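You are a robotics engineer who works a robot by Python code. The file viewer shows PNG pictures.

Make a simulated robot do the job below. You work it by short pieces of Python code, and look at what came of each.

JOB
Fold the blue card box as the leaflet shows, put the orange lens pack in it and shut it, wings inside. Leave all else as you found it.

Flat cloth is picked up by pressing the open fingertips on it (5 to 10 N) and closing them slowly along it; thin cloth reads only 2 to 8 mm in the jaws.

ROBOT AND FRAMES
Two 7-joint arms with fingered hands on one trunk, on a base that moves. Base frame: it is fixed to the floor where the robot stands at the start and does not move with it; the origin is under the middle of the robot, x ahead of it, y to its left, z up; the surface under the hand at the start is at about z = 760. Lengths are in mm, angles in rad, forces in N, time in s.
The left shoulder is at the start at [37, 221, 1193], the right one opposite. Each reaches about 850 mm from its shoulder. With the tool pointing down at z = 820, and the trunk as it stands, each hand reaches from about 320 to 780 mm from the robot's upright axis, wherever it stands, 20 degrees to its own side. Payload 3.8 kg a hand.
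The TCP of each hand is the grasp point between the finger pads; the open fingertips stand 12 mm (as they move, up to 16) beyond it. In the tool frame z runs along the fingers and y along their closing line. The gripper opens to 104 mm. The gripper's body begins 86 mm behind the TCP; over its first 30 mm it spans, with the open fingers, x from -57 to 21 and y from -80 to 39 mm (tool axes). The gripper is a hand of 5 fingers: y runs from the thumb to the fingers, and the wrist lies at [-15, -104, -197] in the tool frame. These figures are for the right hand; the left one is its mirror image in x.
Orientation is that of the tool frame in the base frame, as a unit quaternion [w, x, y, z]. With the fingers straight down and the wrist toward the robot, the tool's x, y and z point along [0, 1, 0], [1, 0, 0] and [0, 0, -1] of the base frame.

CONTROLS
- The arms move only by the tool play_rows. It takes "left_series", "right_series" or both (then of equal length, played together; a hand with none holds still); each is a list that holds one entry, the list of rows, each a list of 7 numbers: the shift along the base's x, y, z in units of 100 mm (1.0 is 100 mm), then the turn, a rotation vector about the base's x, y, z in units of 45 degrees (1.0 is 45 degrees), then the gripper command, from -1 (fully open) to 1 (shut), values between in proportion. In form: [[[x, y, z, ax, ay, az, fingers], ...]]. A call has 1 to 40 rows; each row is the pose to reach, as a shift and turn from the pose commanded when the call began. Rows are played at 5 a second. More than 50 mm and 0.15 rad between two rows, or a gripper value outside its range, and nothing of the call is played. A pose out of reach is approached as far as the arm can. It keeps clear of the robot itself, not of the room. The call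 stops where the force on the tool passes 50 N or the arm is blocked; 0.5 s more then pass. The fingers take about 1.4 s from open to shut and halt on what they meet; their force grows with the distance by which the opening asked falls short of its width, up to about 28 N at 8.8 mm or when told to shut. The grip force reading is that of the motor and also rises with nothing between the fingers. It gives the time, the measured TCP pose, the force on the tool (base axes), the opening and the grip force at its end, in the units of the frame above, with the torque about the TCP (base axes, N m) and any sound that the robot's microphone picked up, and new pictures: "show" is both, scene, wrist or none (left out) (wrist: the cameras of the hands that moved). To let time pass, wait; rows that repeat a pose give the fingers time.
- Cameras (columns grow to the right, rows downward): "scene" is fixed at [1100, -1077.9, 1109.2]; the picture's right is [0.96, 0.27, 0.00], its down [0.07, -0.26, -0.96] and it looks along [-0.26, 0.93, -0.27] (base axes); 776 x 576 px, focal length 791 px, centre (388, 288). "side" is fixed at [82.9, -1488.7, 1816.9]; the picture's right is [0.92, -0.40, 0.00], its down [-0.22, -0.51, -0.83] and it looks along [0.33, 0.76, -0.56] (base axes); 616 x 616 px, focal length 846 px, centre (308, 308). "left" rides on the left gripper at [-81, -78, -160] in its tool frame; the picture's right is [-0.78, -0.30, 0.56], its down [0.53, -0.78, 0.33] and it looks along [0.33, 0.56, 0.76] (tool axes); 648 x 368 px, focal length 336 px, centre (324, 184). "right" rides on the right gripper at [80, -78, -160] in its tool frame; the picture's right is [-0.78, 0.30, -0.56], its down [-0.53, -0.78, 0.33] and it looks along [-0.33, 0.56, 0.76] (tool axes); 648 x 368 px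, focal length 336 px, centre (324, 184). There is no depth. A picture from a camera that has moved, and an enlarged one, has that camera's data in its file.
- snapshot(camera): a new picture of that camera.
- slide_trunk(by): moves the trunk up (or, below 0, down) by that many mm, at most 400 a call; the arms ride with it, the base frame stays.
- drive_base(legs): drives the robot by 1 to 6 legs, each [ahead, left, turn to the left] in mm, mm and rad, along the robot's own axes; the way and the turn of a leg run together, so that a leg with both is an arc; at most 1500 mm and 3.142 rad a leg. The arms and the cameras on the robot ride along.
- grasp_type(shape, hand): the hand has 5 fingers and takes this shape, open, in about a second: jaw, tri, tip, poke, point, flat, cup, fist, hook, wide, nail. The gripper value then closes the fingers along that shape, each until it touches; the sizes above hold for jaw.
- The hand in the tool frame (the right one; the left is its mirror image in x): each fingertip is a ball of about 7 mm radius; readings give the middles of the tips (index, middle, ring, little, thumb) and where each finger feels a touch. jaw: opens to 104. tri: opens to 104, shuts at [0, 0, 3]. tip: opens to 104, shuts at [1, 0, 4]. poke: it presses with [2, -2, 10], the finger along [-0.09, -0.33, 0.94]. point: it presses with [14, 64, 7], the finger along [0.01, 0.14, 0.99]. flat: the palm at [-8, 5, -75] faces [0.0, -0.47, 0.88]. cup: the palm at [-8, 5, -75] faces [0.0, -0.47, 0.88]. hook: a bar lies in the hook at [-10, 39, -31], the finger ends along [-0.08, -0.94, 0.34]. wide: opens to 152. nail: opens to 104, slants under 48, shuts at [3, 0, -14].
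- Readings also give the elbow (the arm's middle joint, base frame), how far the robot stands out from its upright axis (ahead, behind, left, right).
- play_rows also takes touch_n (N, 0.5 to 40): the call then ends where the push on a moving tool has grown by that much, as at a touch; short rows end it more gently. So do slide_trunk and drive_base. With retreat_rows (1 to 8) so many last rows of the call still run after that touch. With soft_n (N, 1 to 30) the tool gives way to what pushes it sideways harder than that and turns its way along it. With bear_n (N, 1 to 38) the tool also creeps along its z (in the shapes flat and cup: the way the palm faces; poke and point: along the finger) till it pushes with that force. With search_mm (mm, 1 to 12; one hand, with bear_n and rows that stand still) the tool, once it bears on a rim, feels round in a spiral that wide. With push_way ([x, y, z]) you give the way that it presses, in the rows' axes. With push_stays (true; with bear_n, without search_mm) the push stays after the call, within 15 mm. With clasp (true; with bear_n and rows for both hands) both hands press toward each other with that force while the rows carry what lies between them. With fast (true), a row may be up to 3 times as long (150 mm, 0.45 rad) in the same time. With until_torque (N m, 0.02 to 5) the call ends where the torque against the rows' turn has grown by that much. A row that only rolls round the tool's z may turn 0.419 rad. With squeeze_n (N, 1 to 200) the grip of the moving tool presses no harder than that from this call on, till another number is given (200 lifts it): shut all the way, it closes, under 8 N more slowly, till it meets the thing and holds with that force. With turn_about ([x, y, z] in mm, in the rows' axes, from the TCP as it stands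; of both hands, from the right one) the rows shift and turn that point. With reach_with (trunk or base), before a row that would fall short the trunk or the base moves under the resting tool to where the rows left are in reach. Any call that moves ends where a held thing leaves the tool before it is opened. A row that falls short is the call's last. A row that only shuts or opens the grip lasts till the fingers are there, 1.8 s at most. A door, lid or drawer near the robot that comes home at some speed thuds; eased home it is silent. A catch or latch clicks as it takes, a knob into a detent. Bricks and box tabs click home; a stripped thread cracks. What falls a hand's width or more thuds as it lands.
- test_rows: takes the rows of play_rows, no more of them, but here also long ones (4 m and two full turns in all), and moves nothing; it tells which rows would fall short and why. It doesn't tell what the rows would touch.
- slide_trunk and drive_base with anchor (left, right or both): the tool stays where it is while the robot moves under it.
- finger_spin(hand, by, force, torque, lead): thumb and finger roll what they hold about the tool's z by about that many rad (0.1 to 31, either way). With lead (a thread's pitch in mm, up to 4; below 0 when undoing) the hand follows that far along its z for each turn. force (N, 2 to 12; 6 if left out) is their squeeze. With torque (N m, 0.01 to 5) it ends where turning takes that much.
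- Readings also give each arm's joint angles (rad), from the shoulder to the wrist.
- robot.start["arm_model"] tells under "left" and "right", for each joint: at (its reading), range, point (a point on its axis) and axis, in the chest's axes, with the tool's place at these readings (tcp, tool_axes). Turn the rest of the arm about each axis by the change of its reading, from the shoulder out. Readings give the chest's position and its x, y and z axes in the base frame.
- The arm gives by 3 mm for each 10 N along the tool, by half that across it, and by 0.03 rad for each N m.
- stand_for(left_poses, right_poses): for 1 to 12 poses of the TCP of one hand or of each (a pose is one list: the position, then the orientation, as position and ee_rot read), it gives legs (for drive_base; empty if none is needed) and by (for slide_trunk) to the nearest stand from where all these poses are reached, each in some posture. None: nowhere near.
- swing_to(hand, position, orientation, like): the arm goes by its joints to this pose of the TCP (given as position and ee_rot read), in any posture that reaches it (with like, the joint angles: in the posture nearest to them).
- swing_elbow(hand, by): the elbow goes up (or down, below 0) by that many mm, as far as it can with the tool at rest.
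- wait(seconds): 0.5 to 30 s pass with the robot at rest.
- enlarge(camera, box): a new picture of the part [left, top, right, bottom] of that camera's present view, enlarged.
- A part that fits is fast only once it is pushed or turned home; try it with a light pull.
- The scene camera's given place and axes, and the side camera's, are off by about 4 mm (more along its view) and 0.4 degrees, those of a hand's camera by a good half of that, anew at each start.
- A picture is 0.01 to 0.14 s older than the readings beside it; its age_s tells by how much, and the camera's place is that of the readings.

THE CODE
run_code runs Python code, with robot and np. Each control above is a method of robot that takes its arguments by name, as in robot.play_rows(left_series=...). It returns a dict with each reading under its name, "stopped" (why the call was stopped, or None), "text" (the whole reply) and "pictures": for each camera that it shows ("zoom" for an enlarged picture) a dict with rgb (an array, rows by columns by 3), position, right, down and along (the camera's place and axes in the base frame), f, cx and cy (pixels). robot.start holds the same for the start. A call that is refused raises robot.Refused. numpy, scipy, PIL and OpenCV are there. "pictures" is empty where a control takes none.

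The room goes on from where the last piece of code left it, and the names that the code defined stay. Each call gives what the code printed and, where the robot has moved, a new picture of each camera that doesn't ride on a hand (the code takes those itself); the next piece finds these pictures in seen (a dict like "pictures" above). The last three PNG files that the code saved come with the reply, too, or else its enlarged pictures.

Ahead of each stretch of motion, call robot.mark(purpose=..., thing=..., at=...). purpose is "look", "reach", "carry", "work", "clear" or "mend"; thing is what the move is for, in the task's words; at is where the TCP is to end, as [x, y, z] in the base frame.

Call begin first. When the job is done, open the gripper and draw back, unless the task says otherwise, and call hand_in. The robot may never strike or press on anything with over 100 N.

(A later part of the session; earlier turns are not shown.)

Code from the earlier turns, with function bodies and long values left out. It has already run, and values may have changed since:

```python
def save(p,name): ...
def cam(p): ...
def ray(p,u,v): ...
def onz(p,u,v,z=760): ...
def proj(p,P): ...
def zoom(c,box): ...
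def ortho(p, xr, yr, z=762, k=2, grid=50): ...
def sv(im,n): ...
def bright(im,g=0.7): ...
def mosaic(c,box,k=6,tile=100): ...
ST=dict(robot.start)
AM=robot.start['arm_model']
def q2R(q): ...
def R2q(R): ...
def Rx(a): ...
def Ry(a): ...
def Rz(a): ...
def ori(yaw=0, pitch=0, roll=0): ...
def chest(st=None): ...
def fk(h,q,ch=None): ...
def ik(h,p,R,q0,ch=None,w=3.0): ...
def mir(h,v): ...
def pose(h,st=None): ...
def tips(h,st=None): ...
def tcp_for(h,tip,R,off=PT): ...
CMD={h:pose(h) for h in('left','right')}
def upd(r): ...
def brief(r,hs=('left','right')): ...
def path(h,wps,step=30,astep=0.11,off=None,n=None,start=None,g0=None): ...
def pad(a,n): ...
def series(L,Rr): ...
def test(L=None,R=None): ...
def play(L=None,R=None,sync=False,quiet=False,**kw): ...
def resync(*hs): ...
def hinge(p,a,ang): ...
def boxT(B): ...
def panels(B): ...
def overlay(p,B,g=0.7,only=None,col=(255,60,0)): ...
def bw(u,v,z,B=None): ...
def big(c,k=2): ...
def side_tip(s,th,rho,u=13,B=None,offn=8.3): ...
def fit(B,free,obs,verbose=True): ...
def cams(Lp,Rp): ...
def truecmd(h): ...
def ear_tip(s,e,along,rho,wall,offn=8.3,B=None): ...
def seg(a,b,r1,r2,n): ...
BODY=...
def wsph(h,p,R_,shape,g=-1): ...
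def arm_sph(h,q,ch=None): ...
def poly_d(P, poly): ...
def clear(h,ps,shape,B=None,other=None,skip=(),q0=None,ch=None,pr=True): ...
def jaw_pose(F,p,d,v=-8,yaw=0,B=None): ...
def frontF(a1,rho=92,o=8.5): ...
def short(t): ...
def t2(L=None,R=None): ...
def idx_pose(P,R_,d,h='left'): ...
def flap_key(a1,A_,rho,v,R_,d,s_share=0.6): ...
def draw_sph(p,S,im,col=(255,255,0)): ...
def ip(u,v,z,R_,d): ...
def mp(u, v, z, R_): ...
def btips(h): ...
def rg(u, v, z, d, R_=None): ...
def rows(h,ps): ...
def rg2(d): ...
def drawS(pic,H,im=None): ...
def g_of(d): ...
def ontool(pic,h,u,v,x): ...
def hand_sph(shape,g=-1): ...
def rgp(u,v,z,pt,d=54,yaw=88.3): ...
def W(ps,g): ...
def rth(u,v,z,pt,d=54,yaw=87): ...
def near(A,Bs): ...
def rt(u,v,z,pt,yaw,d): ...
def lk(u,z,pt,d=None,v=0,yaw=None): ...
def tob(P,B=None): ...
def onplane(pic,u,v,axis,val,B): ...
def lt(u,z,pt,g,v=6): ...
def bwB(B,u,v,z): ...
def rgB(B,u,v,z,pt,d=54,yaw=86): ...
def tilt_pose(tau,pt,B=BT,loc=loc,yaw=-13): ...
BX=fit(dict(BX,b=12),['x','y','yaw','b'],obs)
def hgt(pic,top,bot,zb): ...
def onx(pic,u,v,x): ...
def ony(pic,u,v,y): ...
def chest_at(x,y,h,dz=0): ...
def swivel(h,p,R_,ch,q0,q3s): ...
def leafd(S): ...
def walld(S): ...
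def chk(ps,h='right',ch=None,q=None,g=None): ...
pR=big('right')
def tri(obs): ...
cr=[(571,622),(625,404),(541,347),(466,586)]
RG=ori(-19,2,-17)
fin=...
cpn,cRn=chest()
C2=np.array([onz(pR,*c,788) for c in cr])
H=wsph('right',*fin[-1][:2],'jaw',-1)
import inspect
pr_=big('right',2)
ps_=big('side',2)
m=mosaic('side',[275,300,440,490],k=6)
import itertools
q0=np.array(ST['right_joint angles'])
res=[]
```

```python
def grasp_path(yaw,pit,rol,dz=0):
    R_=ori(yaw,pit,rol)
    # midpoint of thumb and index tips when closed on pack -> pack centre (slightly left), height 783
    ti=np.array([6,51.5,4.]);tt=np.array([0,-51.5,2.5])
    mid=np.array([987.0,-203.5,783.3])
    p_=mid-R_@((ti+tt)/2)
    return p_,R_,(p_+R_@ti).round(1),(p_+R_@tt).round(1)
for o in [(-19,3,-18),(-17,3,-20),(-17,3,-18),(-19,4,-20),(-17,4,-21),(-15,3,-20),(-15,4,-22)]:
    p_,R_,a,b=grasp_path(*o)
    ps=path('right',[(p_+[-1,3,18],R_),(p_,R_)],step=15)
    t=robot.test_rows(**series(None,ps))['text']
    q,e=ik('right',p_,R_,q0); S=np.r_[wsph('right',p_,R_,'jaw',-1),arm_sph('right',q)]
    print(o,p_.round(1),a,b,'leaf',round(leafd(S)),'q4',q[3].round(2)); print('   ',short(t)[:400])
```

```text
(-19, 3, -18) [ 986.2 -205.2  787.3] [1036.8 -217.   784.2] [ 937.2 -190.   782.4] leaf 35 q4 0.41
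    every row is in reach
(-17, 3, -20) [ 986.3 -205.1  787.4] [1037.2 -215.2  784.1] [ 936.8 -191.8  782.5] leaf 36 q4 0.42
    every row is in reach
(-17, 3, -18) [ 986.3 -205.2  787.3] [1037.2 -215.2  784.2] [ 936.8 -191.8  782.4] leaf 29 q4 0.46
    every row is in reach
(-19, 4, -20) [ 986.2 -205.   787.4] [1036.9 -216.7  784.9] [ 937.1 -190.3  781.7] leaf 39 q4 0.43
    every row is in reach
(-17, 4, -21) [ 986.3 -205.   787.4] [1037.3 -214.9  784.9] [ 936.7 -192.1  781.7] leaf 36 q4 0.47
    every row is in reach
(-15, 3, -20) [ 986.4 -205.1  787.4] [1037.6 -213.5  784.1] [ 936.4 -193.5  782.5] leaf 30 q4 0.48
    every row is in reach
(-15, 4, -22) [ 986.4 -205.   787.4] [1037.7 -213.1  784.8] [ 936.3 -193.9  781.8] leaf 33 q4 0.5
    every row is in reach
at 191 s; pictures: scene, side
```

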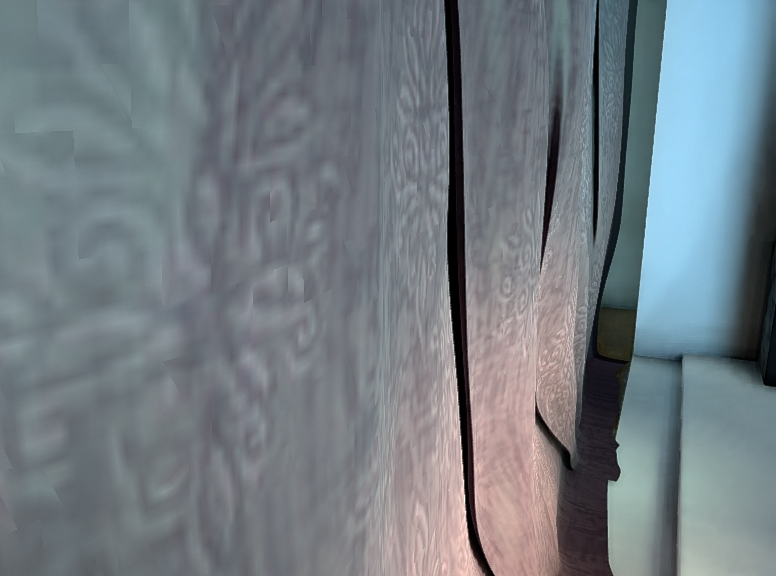

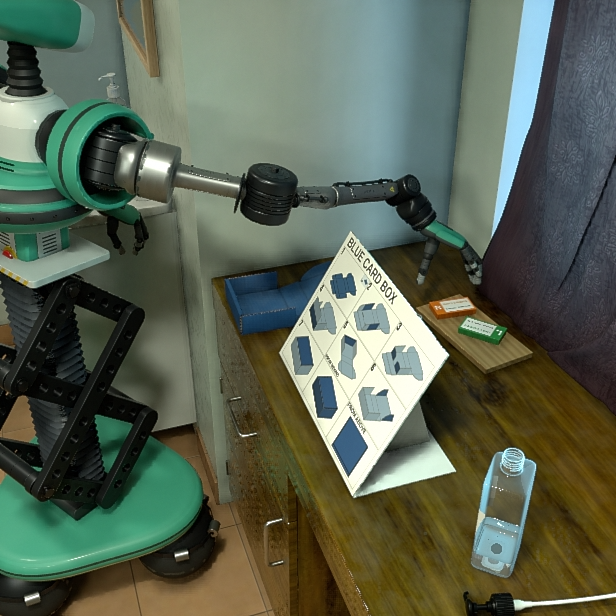

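```python
p_,R_,a,b=grasp_path(-18,3.3,-19.5)
ps=path('right',[(p_+[-1.5,4,30],R_),(p_+[0,0,14],R_),(p_,R_)],step=9)
chk(ps[::2]+ps[-1:])
print(robot.test_rows(**series(None,ps))['text'])
```

```text
0 [ 980. -188.  841.] leaf 42 wall 135 bot 92 e 0 q [ 1.2  0.9 -1.3  0.7  0.8 -1.   0.8] elb [ 579. -159. 1116.]
1 [ 983. -197.  827.] leaf 34 wall 142 bot 85 e 0 q [ 1.2  0.9 -1.3  0.7  0.7 -0.9  0.8] elb [ 579. -155. 1110.]
2 [ 985. -203.  812.] leaf 30 wall 147 bot 82 e 0 q [ 1.2  0.9 -1.3  0.6  0.7 -0.9  0.8] elb [ 580. -147. 1103.]
3 [ 986. -205.  796.] leaf 32 wall 149 bot 80 e 0 q [ 1.2  0.8 -1.3  0.5  0.7 -0.8  0.7] elb [ 582. -130. 1094.]
4 [ 986. -205.  787.] leaf 37 wall 149 bot 80 e 0 q [ 1.2  0.8 -1.3  0.4  0.8 -0.8  0.7] elb [ 584. -119. 1090.]
every row is in reach
right fingertips at the last pose, as now bent (base frame): [[1043.0, -219.0, 786.0], [1039.0, -234.0, 791.0], [1035.0, -249.0, 801.0], [1029.0, -255.0, 824.0], [929.0, -189.0, 783.0]]
at 193 s; pictures: scene, side
```

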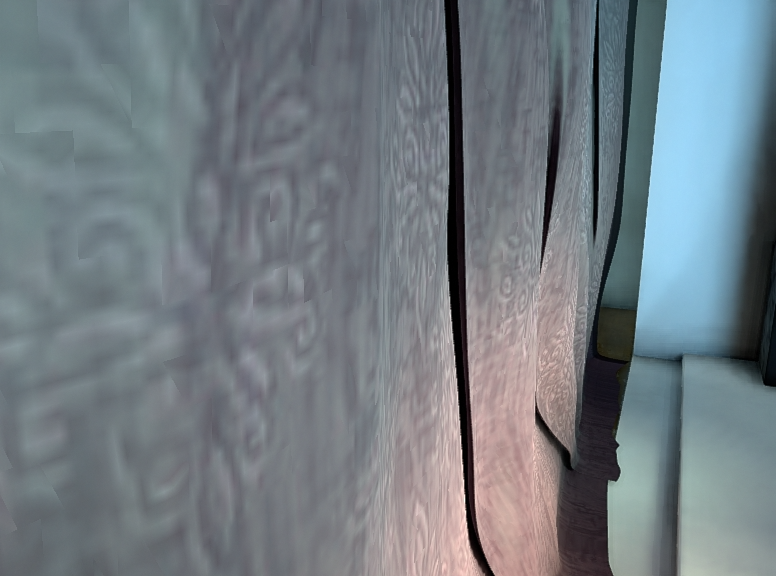

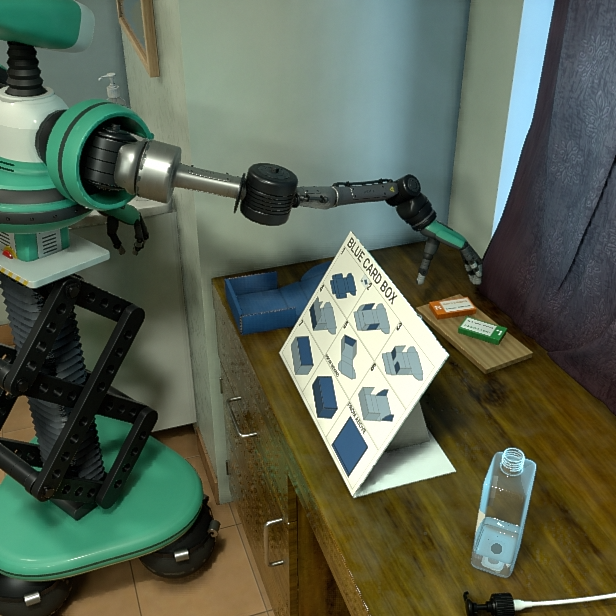

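```python
ps=path('right',[(p_+[-1.5,4,30],ori(-18.7,1.2,-19.3)),(p_+[0,0,14],ori(-18.3,2.5,-19.5)),(p_+[0,0,-0.5],R_)],step=9)
robot.mark(purpose='reach',thing='orange lens pack',at=[float(x) for x in p_.round()])
r=play(R=ps,touch_n=4)
print(tips('right'), ST['right_joint angles'], ST['chest position'])
pr_=big('right',2); sv(bright(pr_['rgb']),'r.png')
m=mosaic('side',[380,230,520,370],k=6); sv(m['rgb'],'s.png')
```

```text
t 196.2 stopped: None
  left tcp [397.4, 337.0, 779.7] F [-0.6, 0.1, 0.4] T [0.02, -0.02, -0.03] w 16.9 gf 0.0 elb [49.2, 585.3, 1042.3] idx [409.4 326.7 776.1] th [381.5 341.6 776.5]
  right tcp [986.6, -206.2, 788.1] F [-0.2, -1.4, 0.1] T [0.02, 0.02, 0.0] w 97.1 gf 0.1 elb [583.6, -115.5, 1088.0] idx [1043.8 -218.1  785.7] th [ 928.6 -189.9  783.3]
  | right_touch: [-, -, -, -, [2.0, -59.8, 8.1]]
  | right joints allow a turn about the tool's z of: [0.175, -0.349]
  | stops so far: 1
[[1043.8 -218.1  785.7]
 [1039.9 -233.6  791.8]
 [1035.7 -248.6  799.9]
 [1029.9 -255.1  823.5]
 [ 928.6 -189.9  783.3]] [1.169, 0.771, -1.304, 0.408, 0.749, -0.77, 0.705] [180.7, 128.4, 1195.4]
at 198 s; pictures: scene, side, r.png, s.png
```

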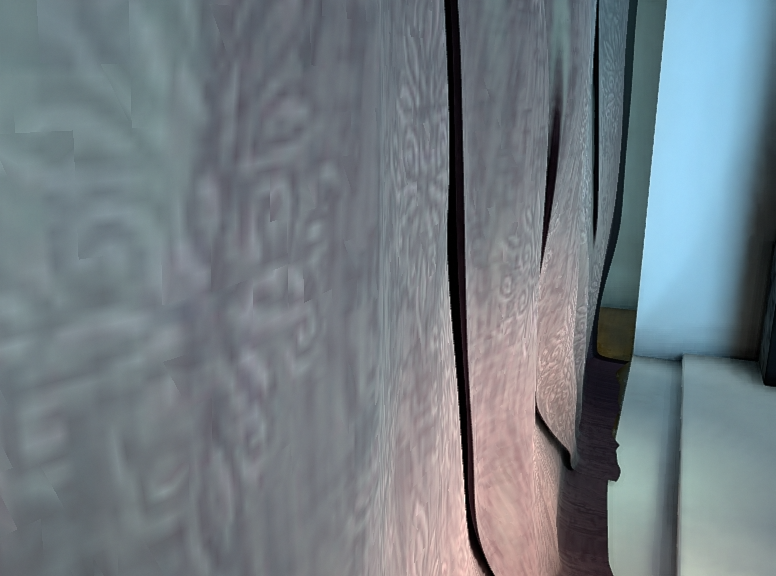

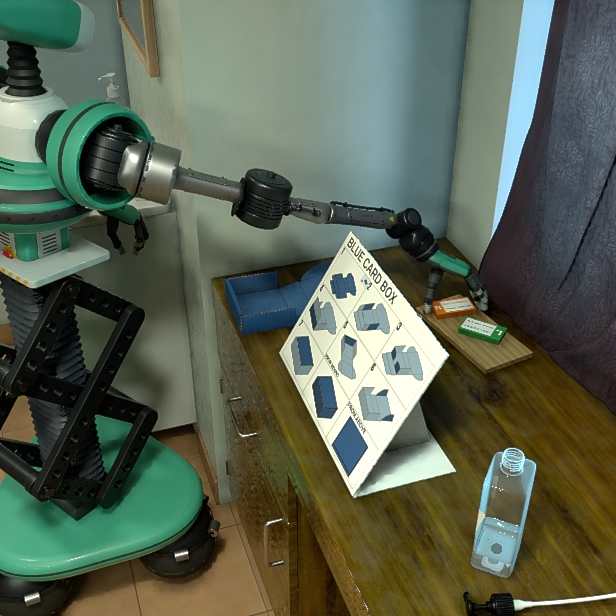

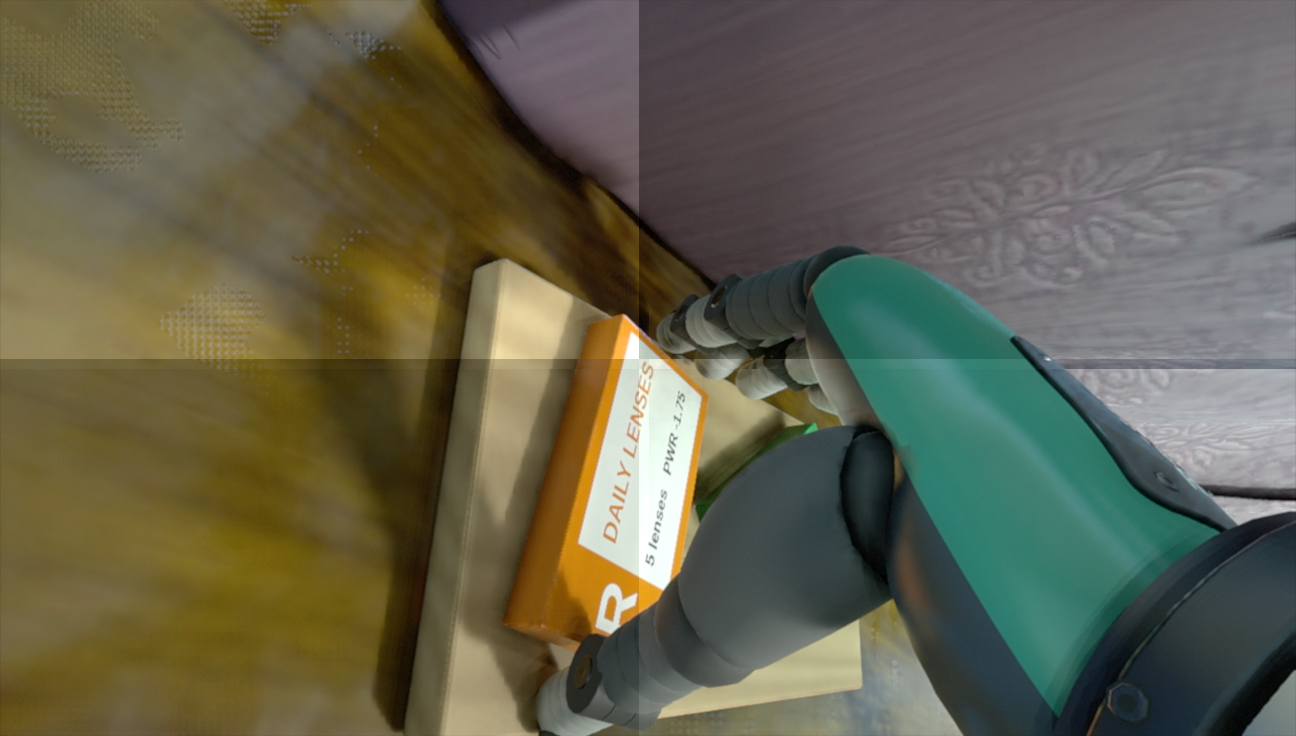

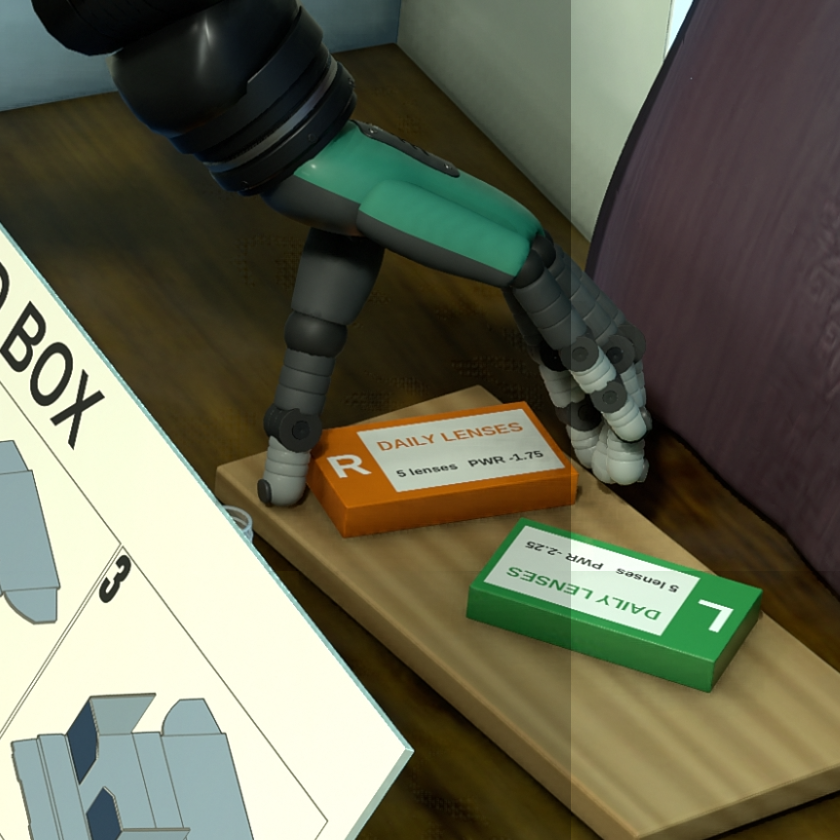

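```python
p0,R0_=CMD['right']
robot.mark(purpose='reach',thing='orange lens pack',at=[float(x) for x in p0.round()])
r=play(R=[(p0+[0,0,0.5],R0_,-0.48)],squeeze_n=12)
print(tips('right'))
m=mosaic('side',[400,260,520,360],k=6); sv(m['rgb'],'s.png')
```

```text
! right off by [-1.  -0.7  3.8]
t 198.8 stopped: None
  left tcp [396.9, 337.2, 779.8] F [0.1, -0.5, 0.1] T [0.01, -0.03, 0.0] w 16.9 gf 0.1 elb [49.2, 585.3, 1042.3] idx [408.9 326.9 776.2] th [381.  341.8 776.6]
  right tcp [985.3, -205.8, 791.2] F [-0.4, 0.5, 2.8] T [0.04, 0.11, -0.04] w 90.3 gf 11.7 elb [585.5, -121.5, 1090.7] idx [1036.7 -216.9  787.1] th [ 938.9 -193.4  786.8]
  | right_touch: [[5.5, 46.3, -1.1], [-11.6, 48.5, 4.6], -, -, [0.1, -45.6, 1.7]]
  | right joints allow a turn about the tool's z of: [0.175, -0.349]
  | stops so far: 1
[[1036.7 -216.9  787.1]
 [1032.7 -231.8  794.8]
 [1023.5 -244.8  803.1]
 [1019.4 -252.   820.8]
 [ 938.9 -193.4  786.8]]
at 199 s; pictures: scene, side, s.png
```

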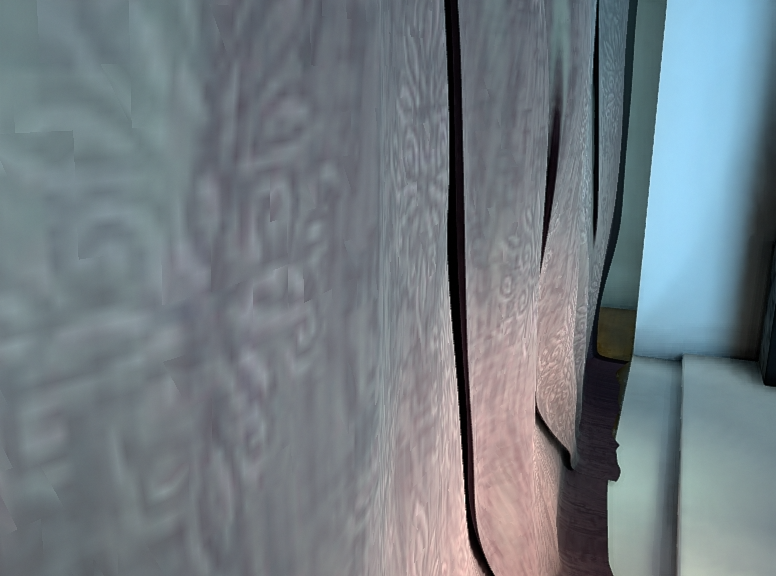

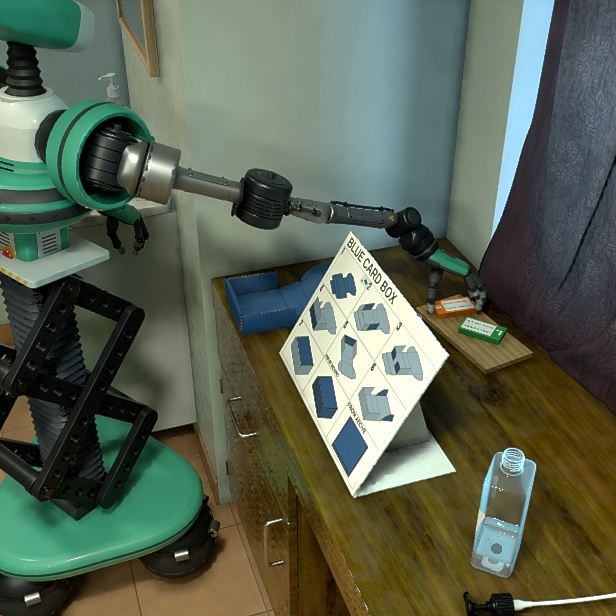

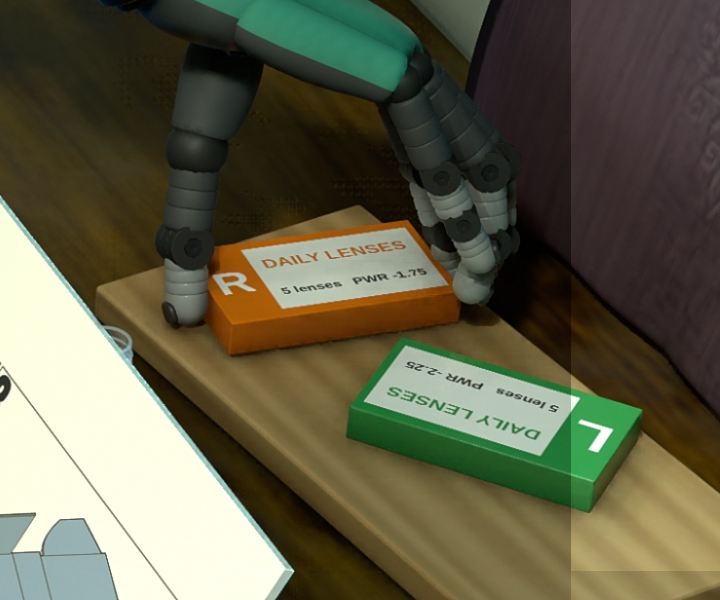

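```python
p,R_=pose('right')
print(np.array(ST['right_fingertips']))
for c in ([5.5,46.3,-1.1],[-11.6,48.5,4.6],[0.1,-45.6,1.7]): print((p+R_@np.array(c)).round(1))
m=mosaic('right',[230,130,400,368],k=5,tile=130); sv(bright(m['rgb']),'r.png')
```

```text
[[  6.2  52.2   4.8]
 [-10.9  53.    2.8]
 [-28.   48.4  -0.1]
 [-41.6  47.4 -14.2]
 [ -0.7 -48.2   2.5]]
[1031.2 -213.9  792.6]
[1028.1 -231.7  793.1]
[ 941.6 -193.1  787.4]
at 199 s; pictures: r.png
```

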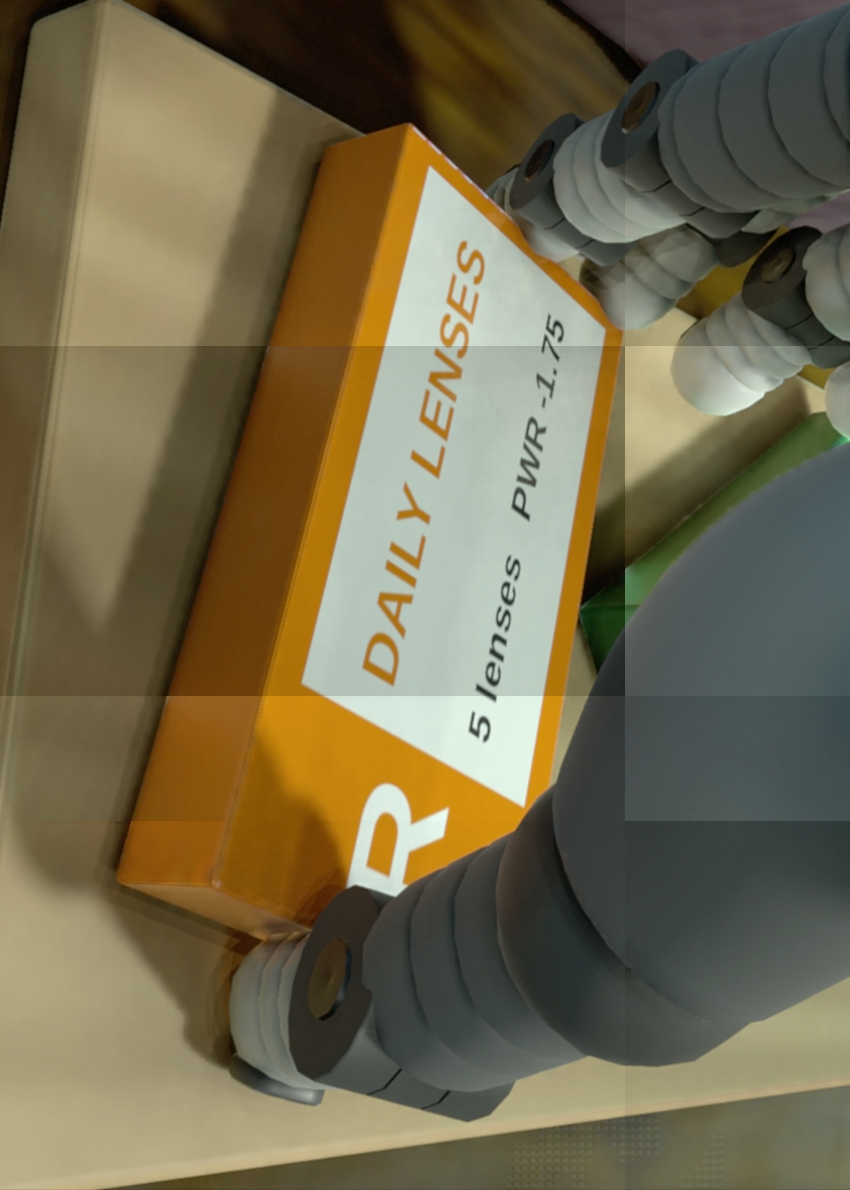

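```python
RH=pose('right')[1]; PH=pose('right')[0]
# pack pose in tool frame (centre, axes)
PK_c=RH.T@(np.array([986.5,-206,784.5])-PH); PK_R=RH.T@Rz(-9.2)
p0,R0_=CMD['right']
ps=path('right',[(p0+[0,1,12],R0_),(p0+[-1.5,4,32],ori(-18.7,1.8,-19.3)),(np.array([978,-183,848.]),ori(-19,1,-18.5))],step=9)
chk(ps[::2]+ps[-1:])
robot.mark(purpose='carry',thing='orange lens pack',at=[978,-183,848])
r=play(R=ps)
m=mosaic('side',[390,230,520,360],k=6); sv(m['rgb'],'s.png')
pr_=big('right',2); sv(bright(pr_['rgb']),'r.png')
```

```text
0 [ 986. -204.  796.] leaf 35 wall 148 bot 84 e 0 q [ 1.2  0.8 -1.3  0.5  0.7 -0.8  0.7] elb [ 582. -126. 1094.]
1 [ 986. -202.  812.] leaf 35 wall 146 bot 87 e 0 q [ 1.2  0.8 -1.3  0.5  0.7 -0.9  0.7] elb [ 582. -137. 1102.]
2 [ 984. -198.  828.] leaf 38 wall 142 bot 89 e 0 q [ 1.2  0.9 -1.3  0.6  0.7 -0.9  0.7] elb [ 581. -147. 1109.]
3 [ 980. -189.  842.] leaf 43 wall 134 bot 95 e 0 q [ 1.2  0.9 -1.3  0.7  0.7 -1.   0.8] elb [ 579. -158. 1116.]
4 [ 978. -183.  848.] leaf 46 wall 129 bot 98 e 0 q [ 1.2  0.9 -1.3  0.8  0.7 -1.   0.8] elb [ 578. -162. 1119.]
t 200.8 stopped: None
  left tcp [397.2, 336.9, 779.6] F [0.3, 0.3, 0.1] T [0.01, -0.01, 0.01] w 16.9 gf 0.0 elb [53.4, 585.9, 1044.5] idx [409.2 326.6 776. ] th [381.3 341.5 776.4]
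  right tcp [977.3, -183.4, 848.4] F [-0.7, 0.3, -0.8] T [-0.04, -0.02, -0.01] w 90.8 gf 11.9 elb [578.8, -165.4, 1121.4] idx [1028.3 -195.8  842.9] th [ 930.9 -168.6  844.7]
  | right_touch: [[6.2, 45.9, 0.6], [-11.4, 47.8, 6.0], -, -, [0.2, -43.2, 0.7]]
  | right joints allow a turn about the tool's z of: [0.524, -0.698]
  | stops so far: 1
at 201 s; pictures: scene, side, s.png, r.png
```

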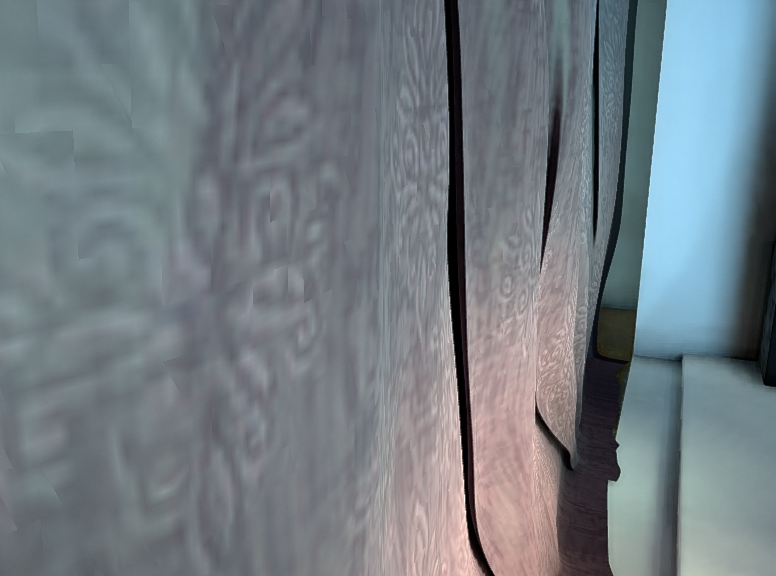

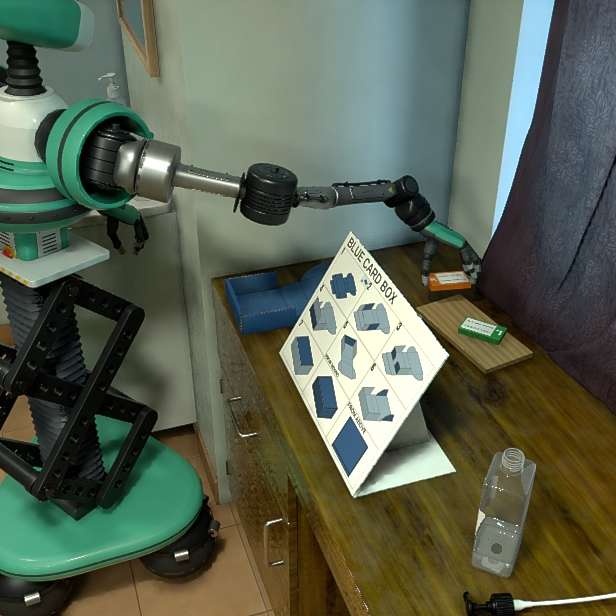

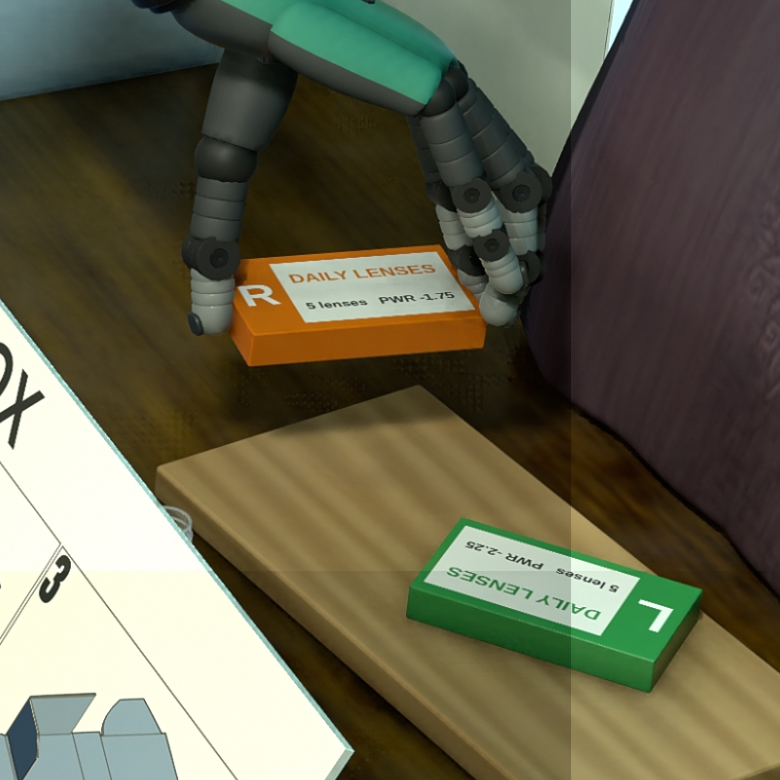

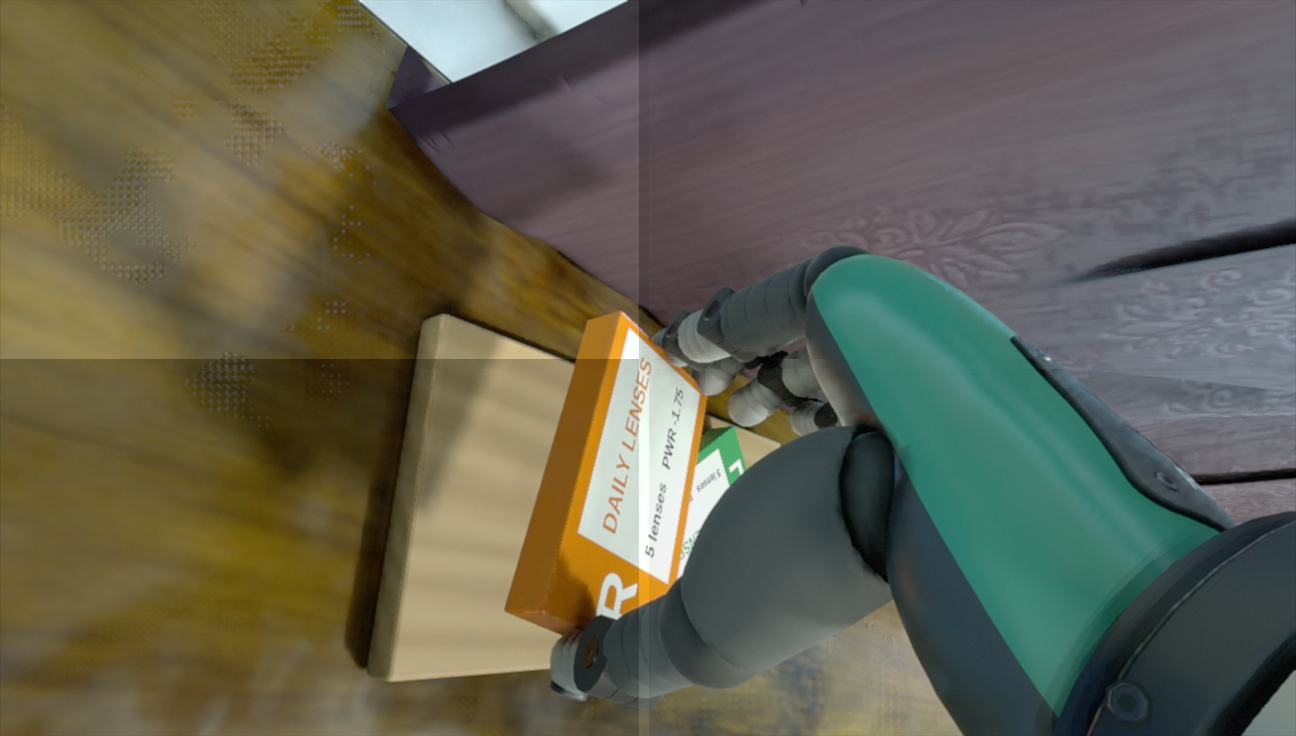

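```python
def pack_pose(u,v,z,yb):
    Rp=Rz(BX['yaw']+yb); R_=Rp@PK_R.T; return bwB(BX,u,v,z)-R_@PK_c,R_
def hclear(h,p,R_,g,B,keys):
    H=wsph(h,p,R_,'jaw',g); P=panels(B); out={}
    for k in keys:
        v=P[k][[0,1,10,11]] if k=='i' else P[k]
        out[k]=round(float((poly_d(H[:,:3],v)-H[:,3]-1.3).min()),1)
    return out
for yb,u,v in [(25,68,0),(35,66,0),(45,64,0),(45,66,4),(55,62,0),(55,64,3),(65,62,0)]:
    p,R_=pack_pose(u,v,9.5,yb); q,e=ik('right',p,R_,np.array(ST['right_joint angles']))
    print(yb,u,v,p.round(),hclear('right',p,R_,-1,BX,['sl','sr','i','b']),'e',round(e),q.round(2), 'pack u',np.round([u-44.5*np.cos(np.radians(yb))-24.8*np.sin(np.radians(yb)),u+44.5*np.cos(np.radians(yb))+24.8*np.sin(np.radians(yb))]))
print(np.array(AM['right']['range']))
```

```text
25 68 0 [616. -16. 778.] {'sl': 34.4, 'sr': 48.7, 'i': -11.1, 'b': 3.9} e 0 [ 0.8  1.4 -1.6  2.3  0.1 -1.4  1.6] pack u [ 17. 119.]
35 66 0 [614. -16. 778.] {'sl': 26.6, 'sr': 39.1, 'i': -10.7, 'b': 5.4} e 0 [ 0.8  1.4 -1.7  2.4 -0.  -1.3  1.5] pack u [ 15. 117.]
45 64 0 [613. -16. 778.] {'sl': 20.0, 'sr': 30.3, 'i': -10.3, 'b': 9.6} e 0 [ 0.8  1.5 -1.7  2.4 -0.1 -1.1  1.4] pack u [ 15. 113.]
45 66 4 [615. -12. 778.] {'sl': 16.0, 'sr': 34.3, 'i': -8.7, 'b': 8.3} e 0 [ 0.8  1.5 -1.7  2.4 -0.1 -1.1  1.4] pack u [ 17. 115.]
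55 62 0 [611. -16. 778.] {'sl': 14.8, 'sr': 22.7, 'i': -7.5, 'b': 13.0} e 0 [ 0.8  1.6 -1.7  2.4 -0.2 -0.9  1.3] pack u [ 16. 108.]
55 64 3 [613. -13. 778.] {'sl': 11.8, 'sr': 25.7, 'i': -5.6, 'b': 12.1} e 0 [ 0.8  1.6 -1.7  2.4 -0.2 -0.9  1.3] pack u [ 18. 110.]
65 62 0 [611. -16. 778.] {'sl': 11.1, 'sr': 16.5, 'i': -0.9, 'b': 16.8} e 0 [ 0.9  1.6 -1.8  2.4 -0.3 -0.7  1.2] pack u [ 21. 103.]
[[-1.2  3. ]
 [-0.4  2.6]
 [-2.6  2.6]
 [ 0.   2.5]
 [-2.9  2.9]
 [-2.   2. ]
 [-3.   3. ]]
at 201 s; pictures: none, as the robot has not moved
```

```python
for yb,u,v in [(60,72,3),(65,72,2),(65,76,2),(70,72,2),(70,76,2),(75,72,1),(75,76,1),(80,72,1)]:
    p,R_=pack_pose(u,v,9.5,yb); q,e=ik('right',p,R_,np.array(ST['right_joint angles']))
    S=np.r_[wsph('right',p,R_,'jaw',-1),arm_sph('right',q)]
    print(yb,u,v,p.round(),hclear('right',p,R_,-0.9,BX,['sl','sr','i','b']),'leaf',round(leafd(S)),'e',round(e),q.round(2), 'pack u',np.round([u-44.5*np.cos(np.radians(yb))-24.8*np.sin(np.radians(yb)),u+44.5*np.cos(np.radians(yb))+24.8*np.sin(np.radians(yb))]))
```

```text
60 72 3 [621. -14. 778.] {'sl': 10.5, 'sr': 24.5, 'i': 4.5, 'b': 10.9} leaf 118 e 0 [ 0.9  1.6 -1.7  2.4 -0.2 -0.8  1.3] pack u [ 28. 116.]
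65 72 2 [621. -15. 778.] {'sl': 9.9, 'sr': 20.7, 'i': 7.3, 'b': 12.0} leaf 113 e 0 [ 0.9  1.6 -1.8  2.3 -0.2 -0.7  1.2] pack u [ 31. 113.]
65 76 2 [625. -15. 778.] {'sl': 9.9, 'sr': 20.7, 'i': 10.7, 'b': 10.7} leaf 113 e 0 [ 0.9  1.6 -1.8  2.3 -0.2 -0.7  1.2] pack u [ 35. 117.]
70 72 2 [621. -15. 778.] {'sl': 8.8, 'sr': 17.9, 'i': 10.4, 'b': 13.7} leaf 110 e 0 [ 0.9  1.7 -1.8  2.3 -0.2 -0.6  1.2] pack u [ 33. 111.]
70 76 2 [625. -15. 778.] {'sl': 8.8, 'sr': 17.9, 'i': 14.0, 'b': 11.9} leaf 110 e 0 [ 0.9  1.7 -1.8  2.3 -0.2 -0.6  1.2] pack u [ 37. 115.]
75 72 1 [621. -16. 778.] {'sl': 9.0, 'sr': 14.2, 'i': 14.0, 'b': 16.1} leaf 107 e 0 [ 1.   1.7 -1.8  2.3 -0.3 -0.5  1.1] pack u [ 37. 107.]
75 76 1 [625. -16. 778.] {'sl': 9.0, 'sr': 14.2, 'i': 17.7, 'b': 13.7} leaf 106 e 0 [ 1.   1.7 -1.8  2.3 -0.2 -0.5  1.1] pack u [ 41. 111.]
80 72 1 [621. -16. 778.] {'sl': 8.7, 'sr': 11.9, 'i': 18.0, 'b': 18.9} leaf 104 e 0 [ 1.   1.7 -1.9  2.3 -0.3 -0.4  1.1] pack u [ 40. 104.]
at 201 s; pictures: none, as the robot has not moved
```

```python
pP,RP=pack_pose(70,-1,9.5,72)
def lv(yaw): return Rz(yaw+18)@RH
ps=path('right',[((935,-120,866),lv(-14)),((850,-60,878),lv(4)),((735,-25,872),lv(32)),(pP+[22,0,82],Rz(-6)@RP),(pP+[0,0,66],RP)],step=26,astep=0.09)
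print(len(ps)); chk(ps[::2]+ps[-1:]); t2(R=ps)
```

```text
18
0 [ 966. -161.  855.] leaf 53 wall 109 bot 110 e 0 q [ 1.2  1.  -1.3  0.9  0.7 -1.1  0.9] elb [ 572. -179. 1126.]
1 [ 937. -122.  865.] leaf 69 wall 75 bot 124 e 0 q [ 1.2  1.1 -1.4  1.2  0.7 -1.2  1. ] elb [ 561. -203. 1132.]
2 [900. -89. 873.] leaf 84 wall 58 bot 137 e 0 q [ 1.2  1.2 -1.4  1.5  0.6 -1.2  1. ] elb [ 544. -229. 1142.]
3 [857. -63. 878.] leaf 104 wall 51 bot 155 e 0 q [ 1.2  1.3 -1.4  1.8  0.6 -1.2  1. ] elb [ 526. -252. 1152.]
4 [817. -46. 877.] leaf 121 wall 59 bot 175 e 0 q [ 1.2  1.4 -1.4  1.9  0.6 -1.1  1. ] elb [ 506. -273. 1163.]
5 [777. -33. 875.] leaf 122 wall 75 bot 199 e 0 q [ 1.1  1.5 -1.4  2.1  0.5 -1.   1. ] elb [ 485. -290. 1176.]
6 [735. -25. 872.] leaf 126 wall 97 bot 224 e 0 q [ 1.1  1.6 -1.5  2.2  0.5 -0.9  0.9] elb [ 462. -306. 1191.]
7 [684. -20. 868.] leaf 126 wall 112 bot 255 e 0 q [ 1.   1.8 -1.5  2.4  0.3 -0.8  0.9] elb [ 436. -318. 1209.]
8 [637. -18. 859.] leaf 125 wall 111 bot 287 e 0 q [ 1.   1.9 -1.6  2.5  0.2 -0.6  0.9] elb [ 412. -326. 1226.]
9 [619. -18. 844.] leaf 124 wall 111 bot 302 e 0 q [ 1.   1.9 -1.7  2.5  0.1 -0.5  0.9] elb [ 409. -327. 1227.]
every row is in reach
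at 201 s; pictures: scene, side
```

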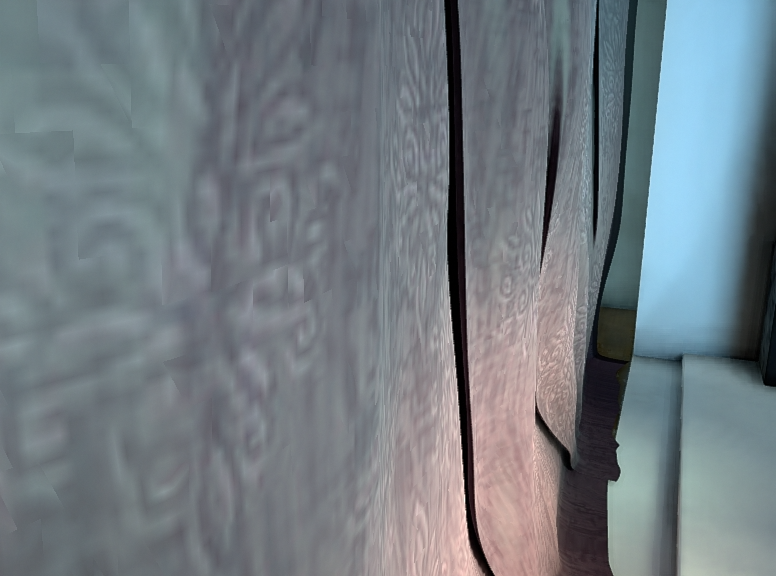

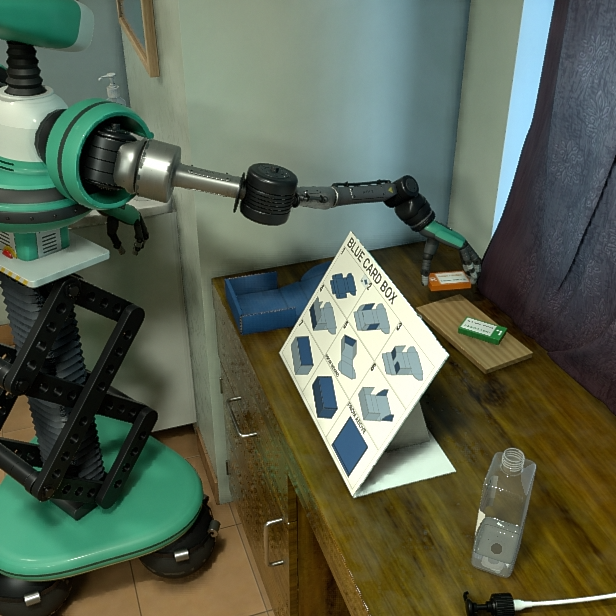

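```python
ps=path('right',[((935,-123,866),lv(-14)),((850,-68,876),lv(4)),((735,-28,868),lv(32)),(pP+[22,0,78],Rz(-6)@RP),(pP+[0,0,62],RP)],step=24,astep=0.085)
robot.mark(purpose='carry',thing='orange lens pack into the blue box',at=[float(x) for x in pP.round()])
r=play(R=ps)
pr_=big('right',2); sv(overlay(pr_,BX,only=['base','sl','sr','f','i','b','l','wl','wr']),'r.png')
m=mosaic('side',[200,170,370,350],k=5); sv(overlay(m,BX,only=['sl','sr','f']),'s.png')
```

```text
! right off by [40.1 -0.7 21. ]
t 204.9 stopped: stopped in row 19 (right hand): the held thing left the tool; the commanded pose is now the measured one
  left tcp [397.0, 336.8, 779.9] F [0.7, -0.2, 0.1] T [-0.01, 0.01, 0.01] w 16.9 gf 0.0 elb [54.2, 588.5, 1045.4] idx [409.  326.5 776.3] th [381.1 341.4 776.7]
  right tcp [658.9, -18.3, 861.2] F [-0.5, -1.0, 0.0] T [0.02, 0.01, -0.01] w 78.3 gf 10.5 elb [422.5, -323.7, 1219.0] idx [688.5  20.1 857.9] th [630.2 -52.1 856. ]
  | right joints allow a turn about the tool's z of: [1.571, -0.349]
  | stops so far: 1
  | stopped in row 19 (right hand): the held thing left the tool; the commanded pose is now the measured one
at 205 s; pictures: scene, side, r.png, s.png
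```

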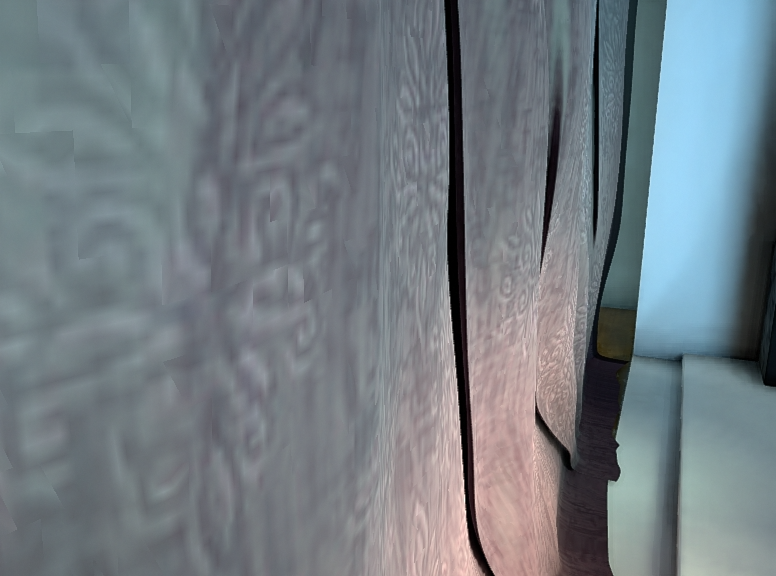

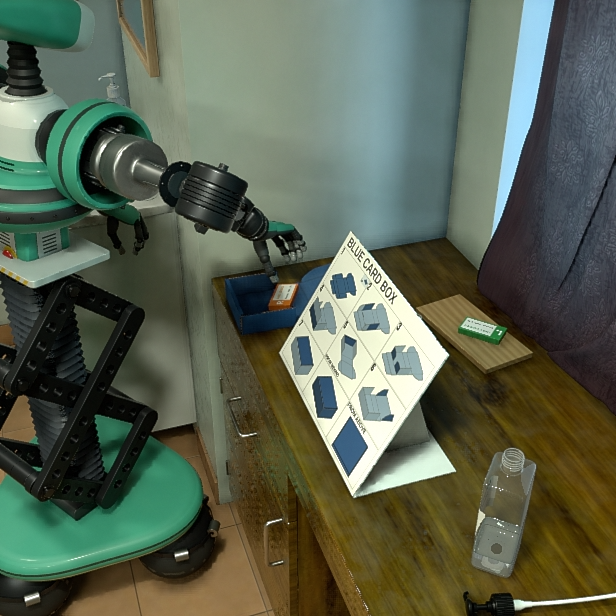

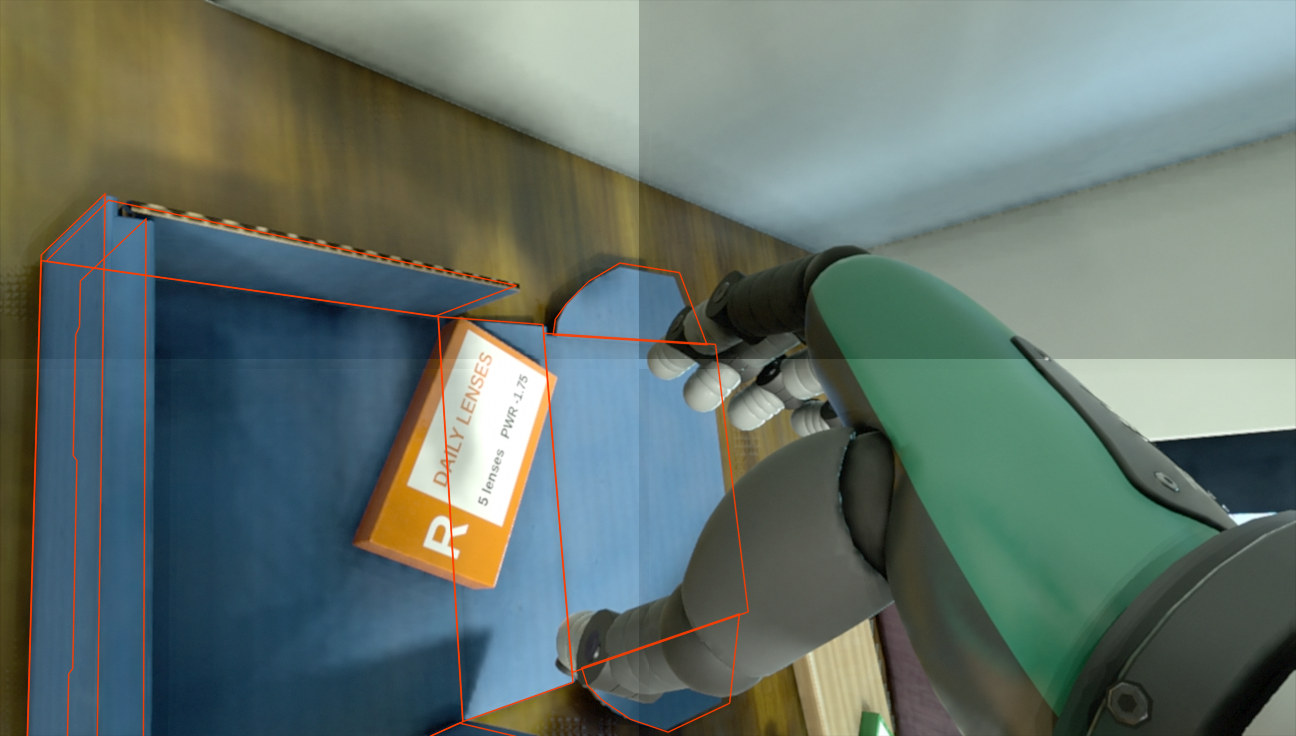

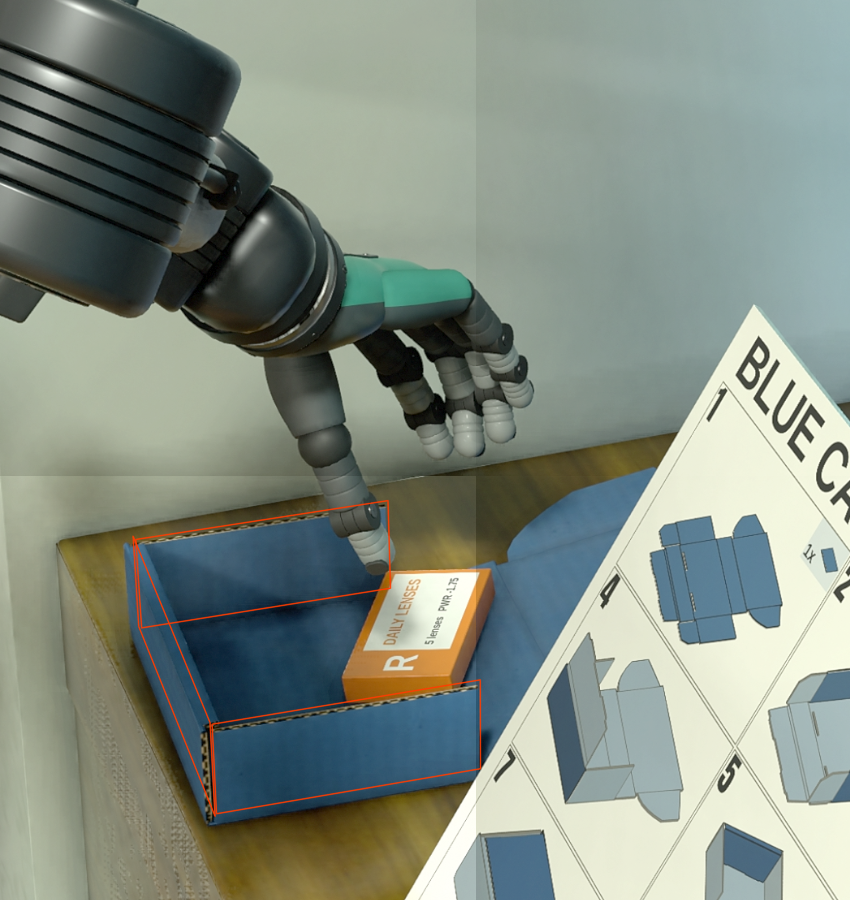

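```python
A=[(462,319),(556,377),(497,588),(360,542)];Bq=[(390,571),(493,570),(455,677),(343,679)]
PKc=[]
for a,b in zip(A,Bq):
    t=tri((pr_,*a),(m,*b)) if 'obs' in inspect.getsource(tri).split('\n')[0] and '*' in inspect.getsource(tri).split('\n')[0] else None
    o1,d1=ray(pr_,*a);o2,d2=ray(m,*b); s=np.linalg.lstsq(np.c_[d1,-d2],o2-o1,rcond=None)[0]; P=o1+d1*s[0]
    PKc.append(tob(P,BX)); print(tob(P,BX),np.linalg.norm(P-o2-d2*s[1]).round(1), tob(onz(pr_,*a,z=781),BX))
print(btips('right').round(1))
```

```text
[119.8  71.6  14.9] 3.5 [116.4  70.3  19. ]
[162.5  50.   20.9] 3.3 [164.5  50.4  19. ]
[123.1 -29.2  20.2] 3.8 [124.2 -29.4  19. ]
[76.7 -5.8 10.9] 1.7 [72.  -5.3 19. ]
[[134.3  43.6  95.9]
 [145.4  32.1 101.4]
 [156.7  24.5 110.5]
 [164.9  18.9 129.3]
 [ 85.1 -35.   94. ]]
at 205 s; pictures: none, as the robot has not moved
```

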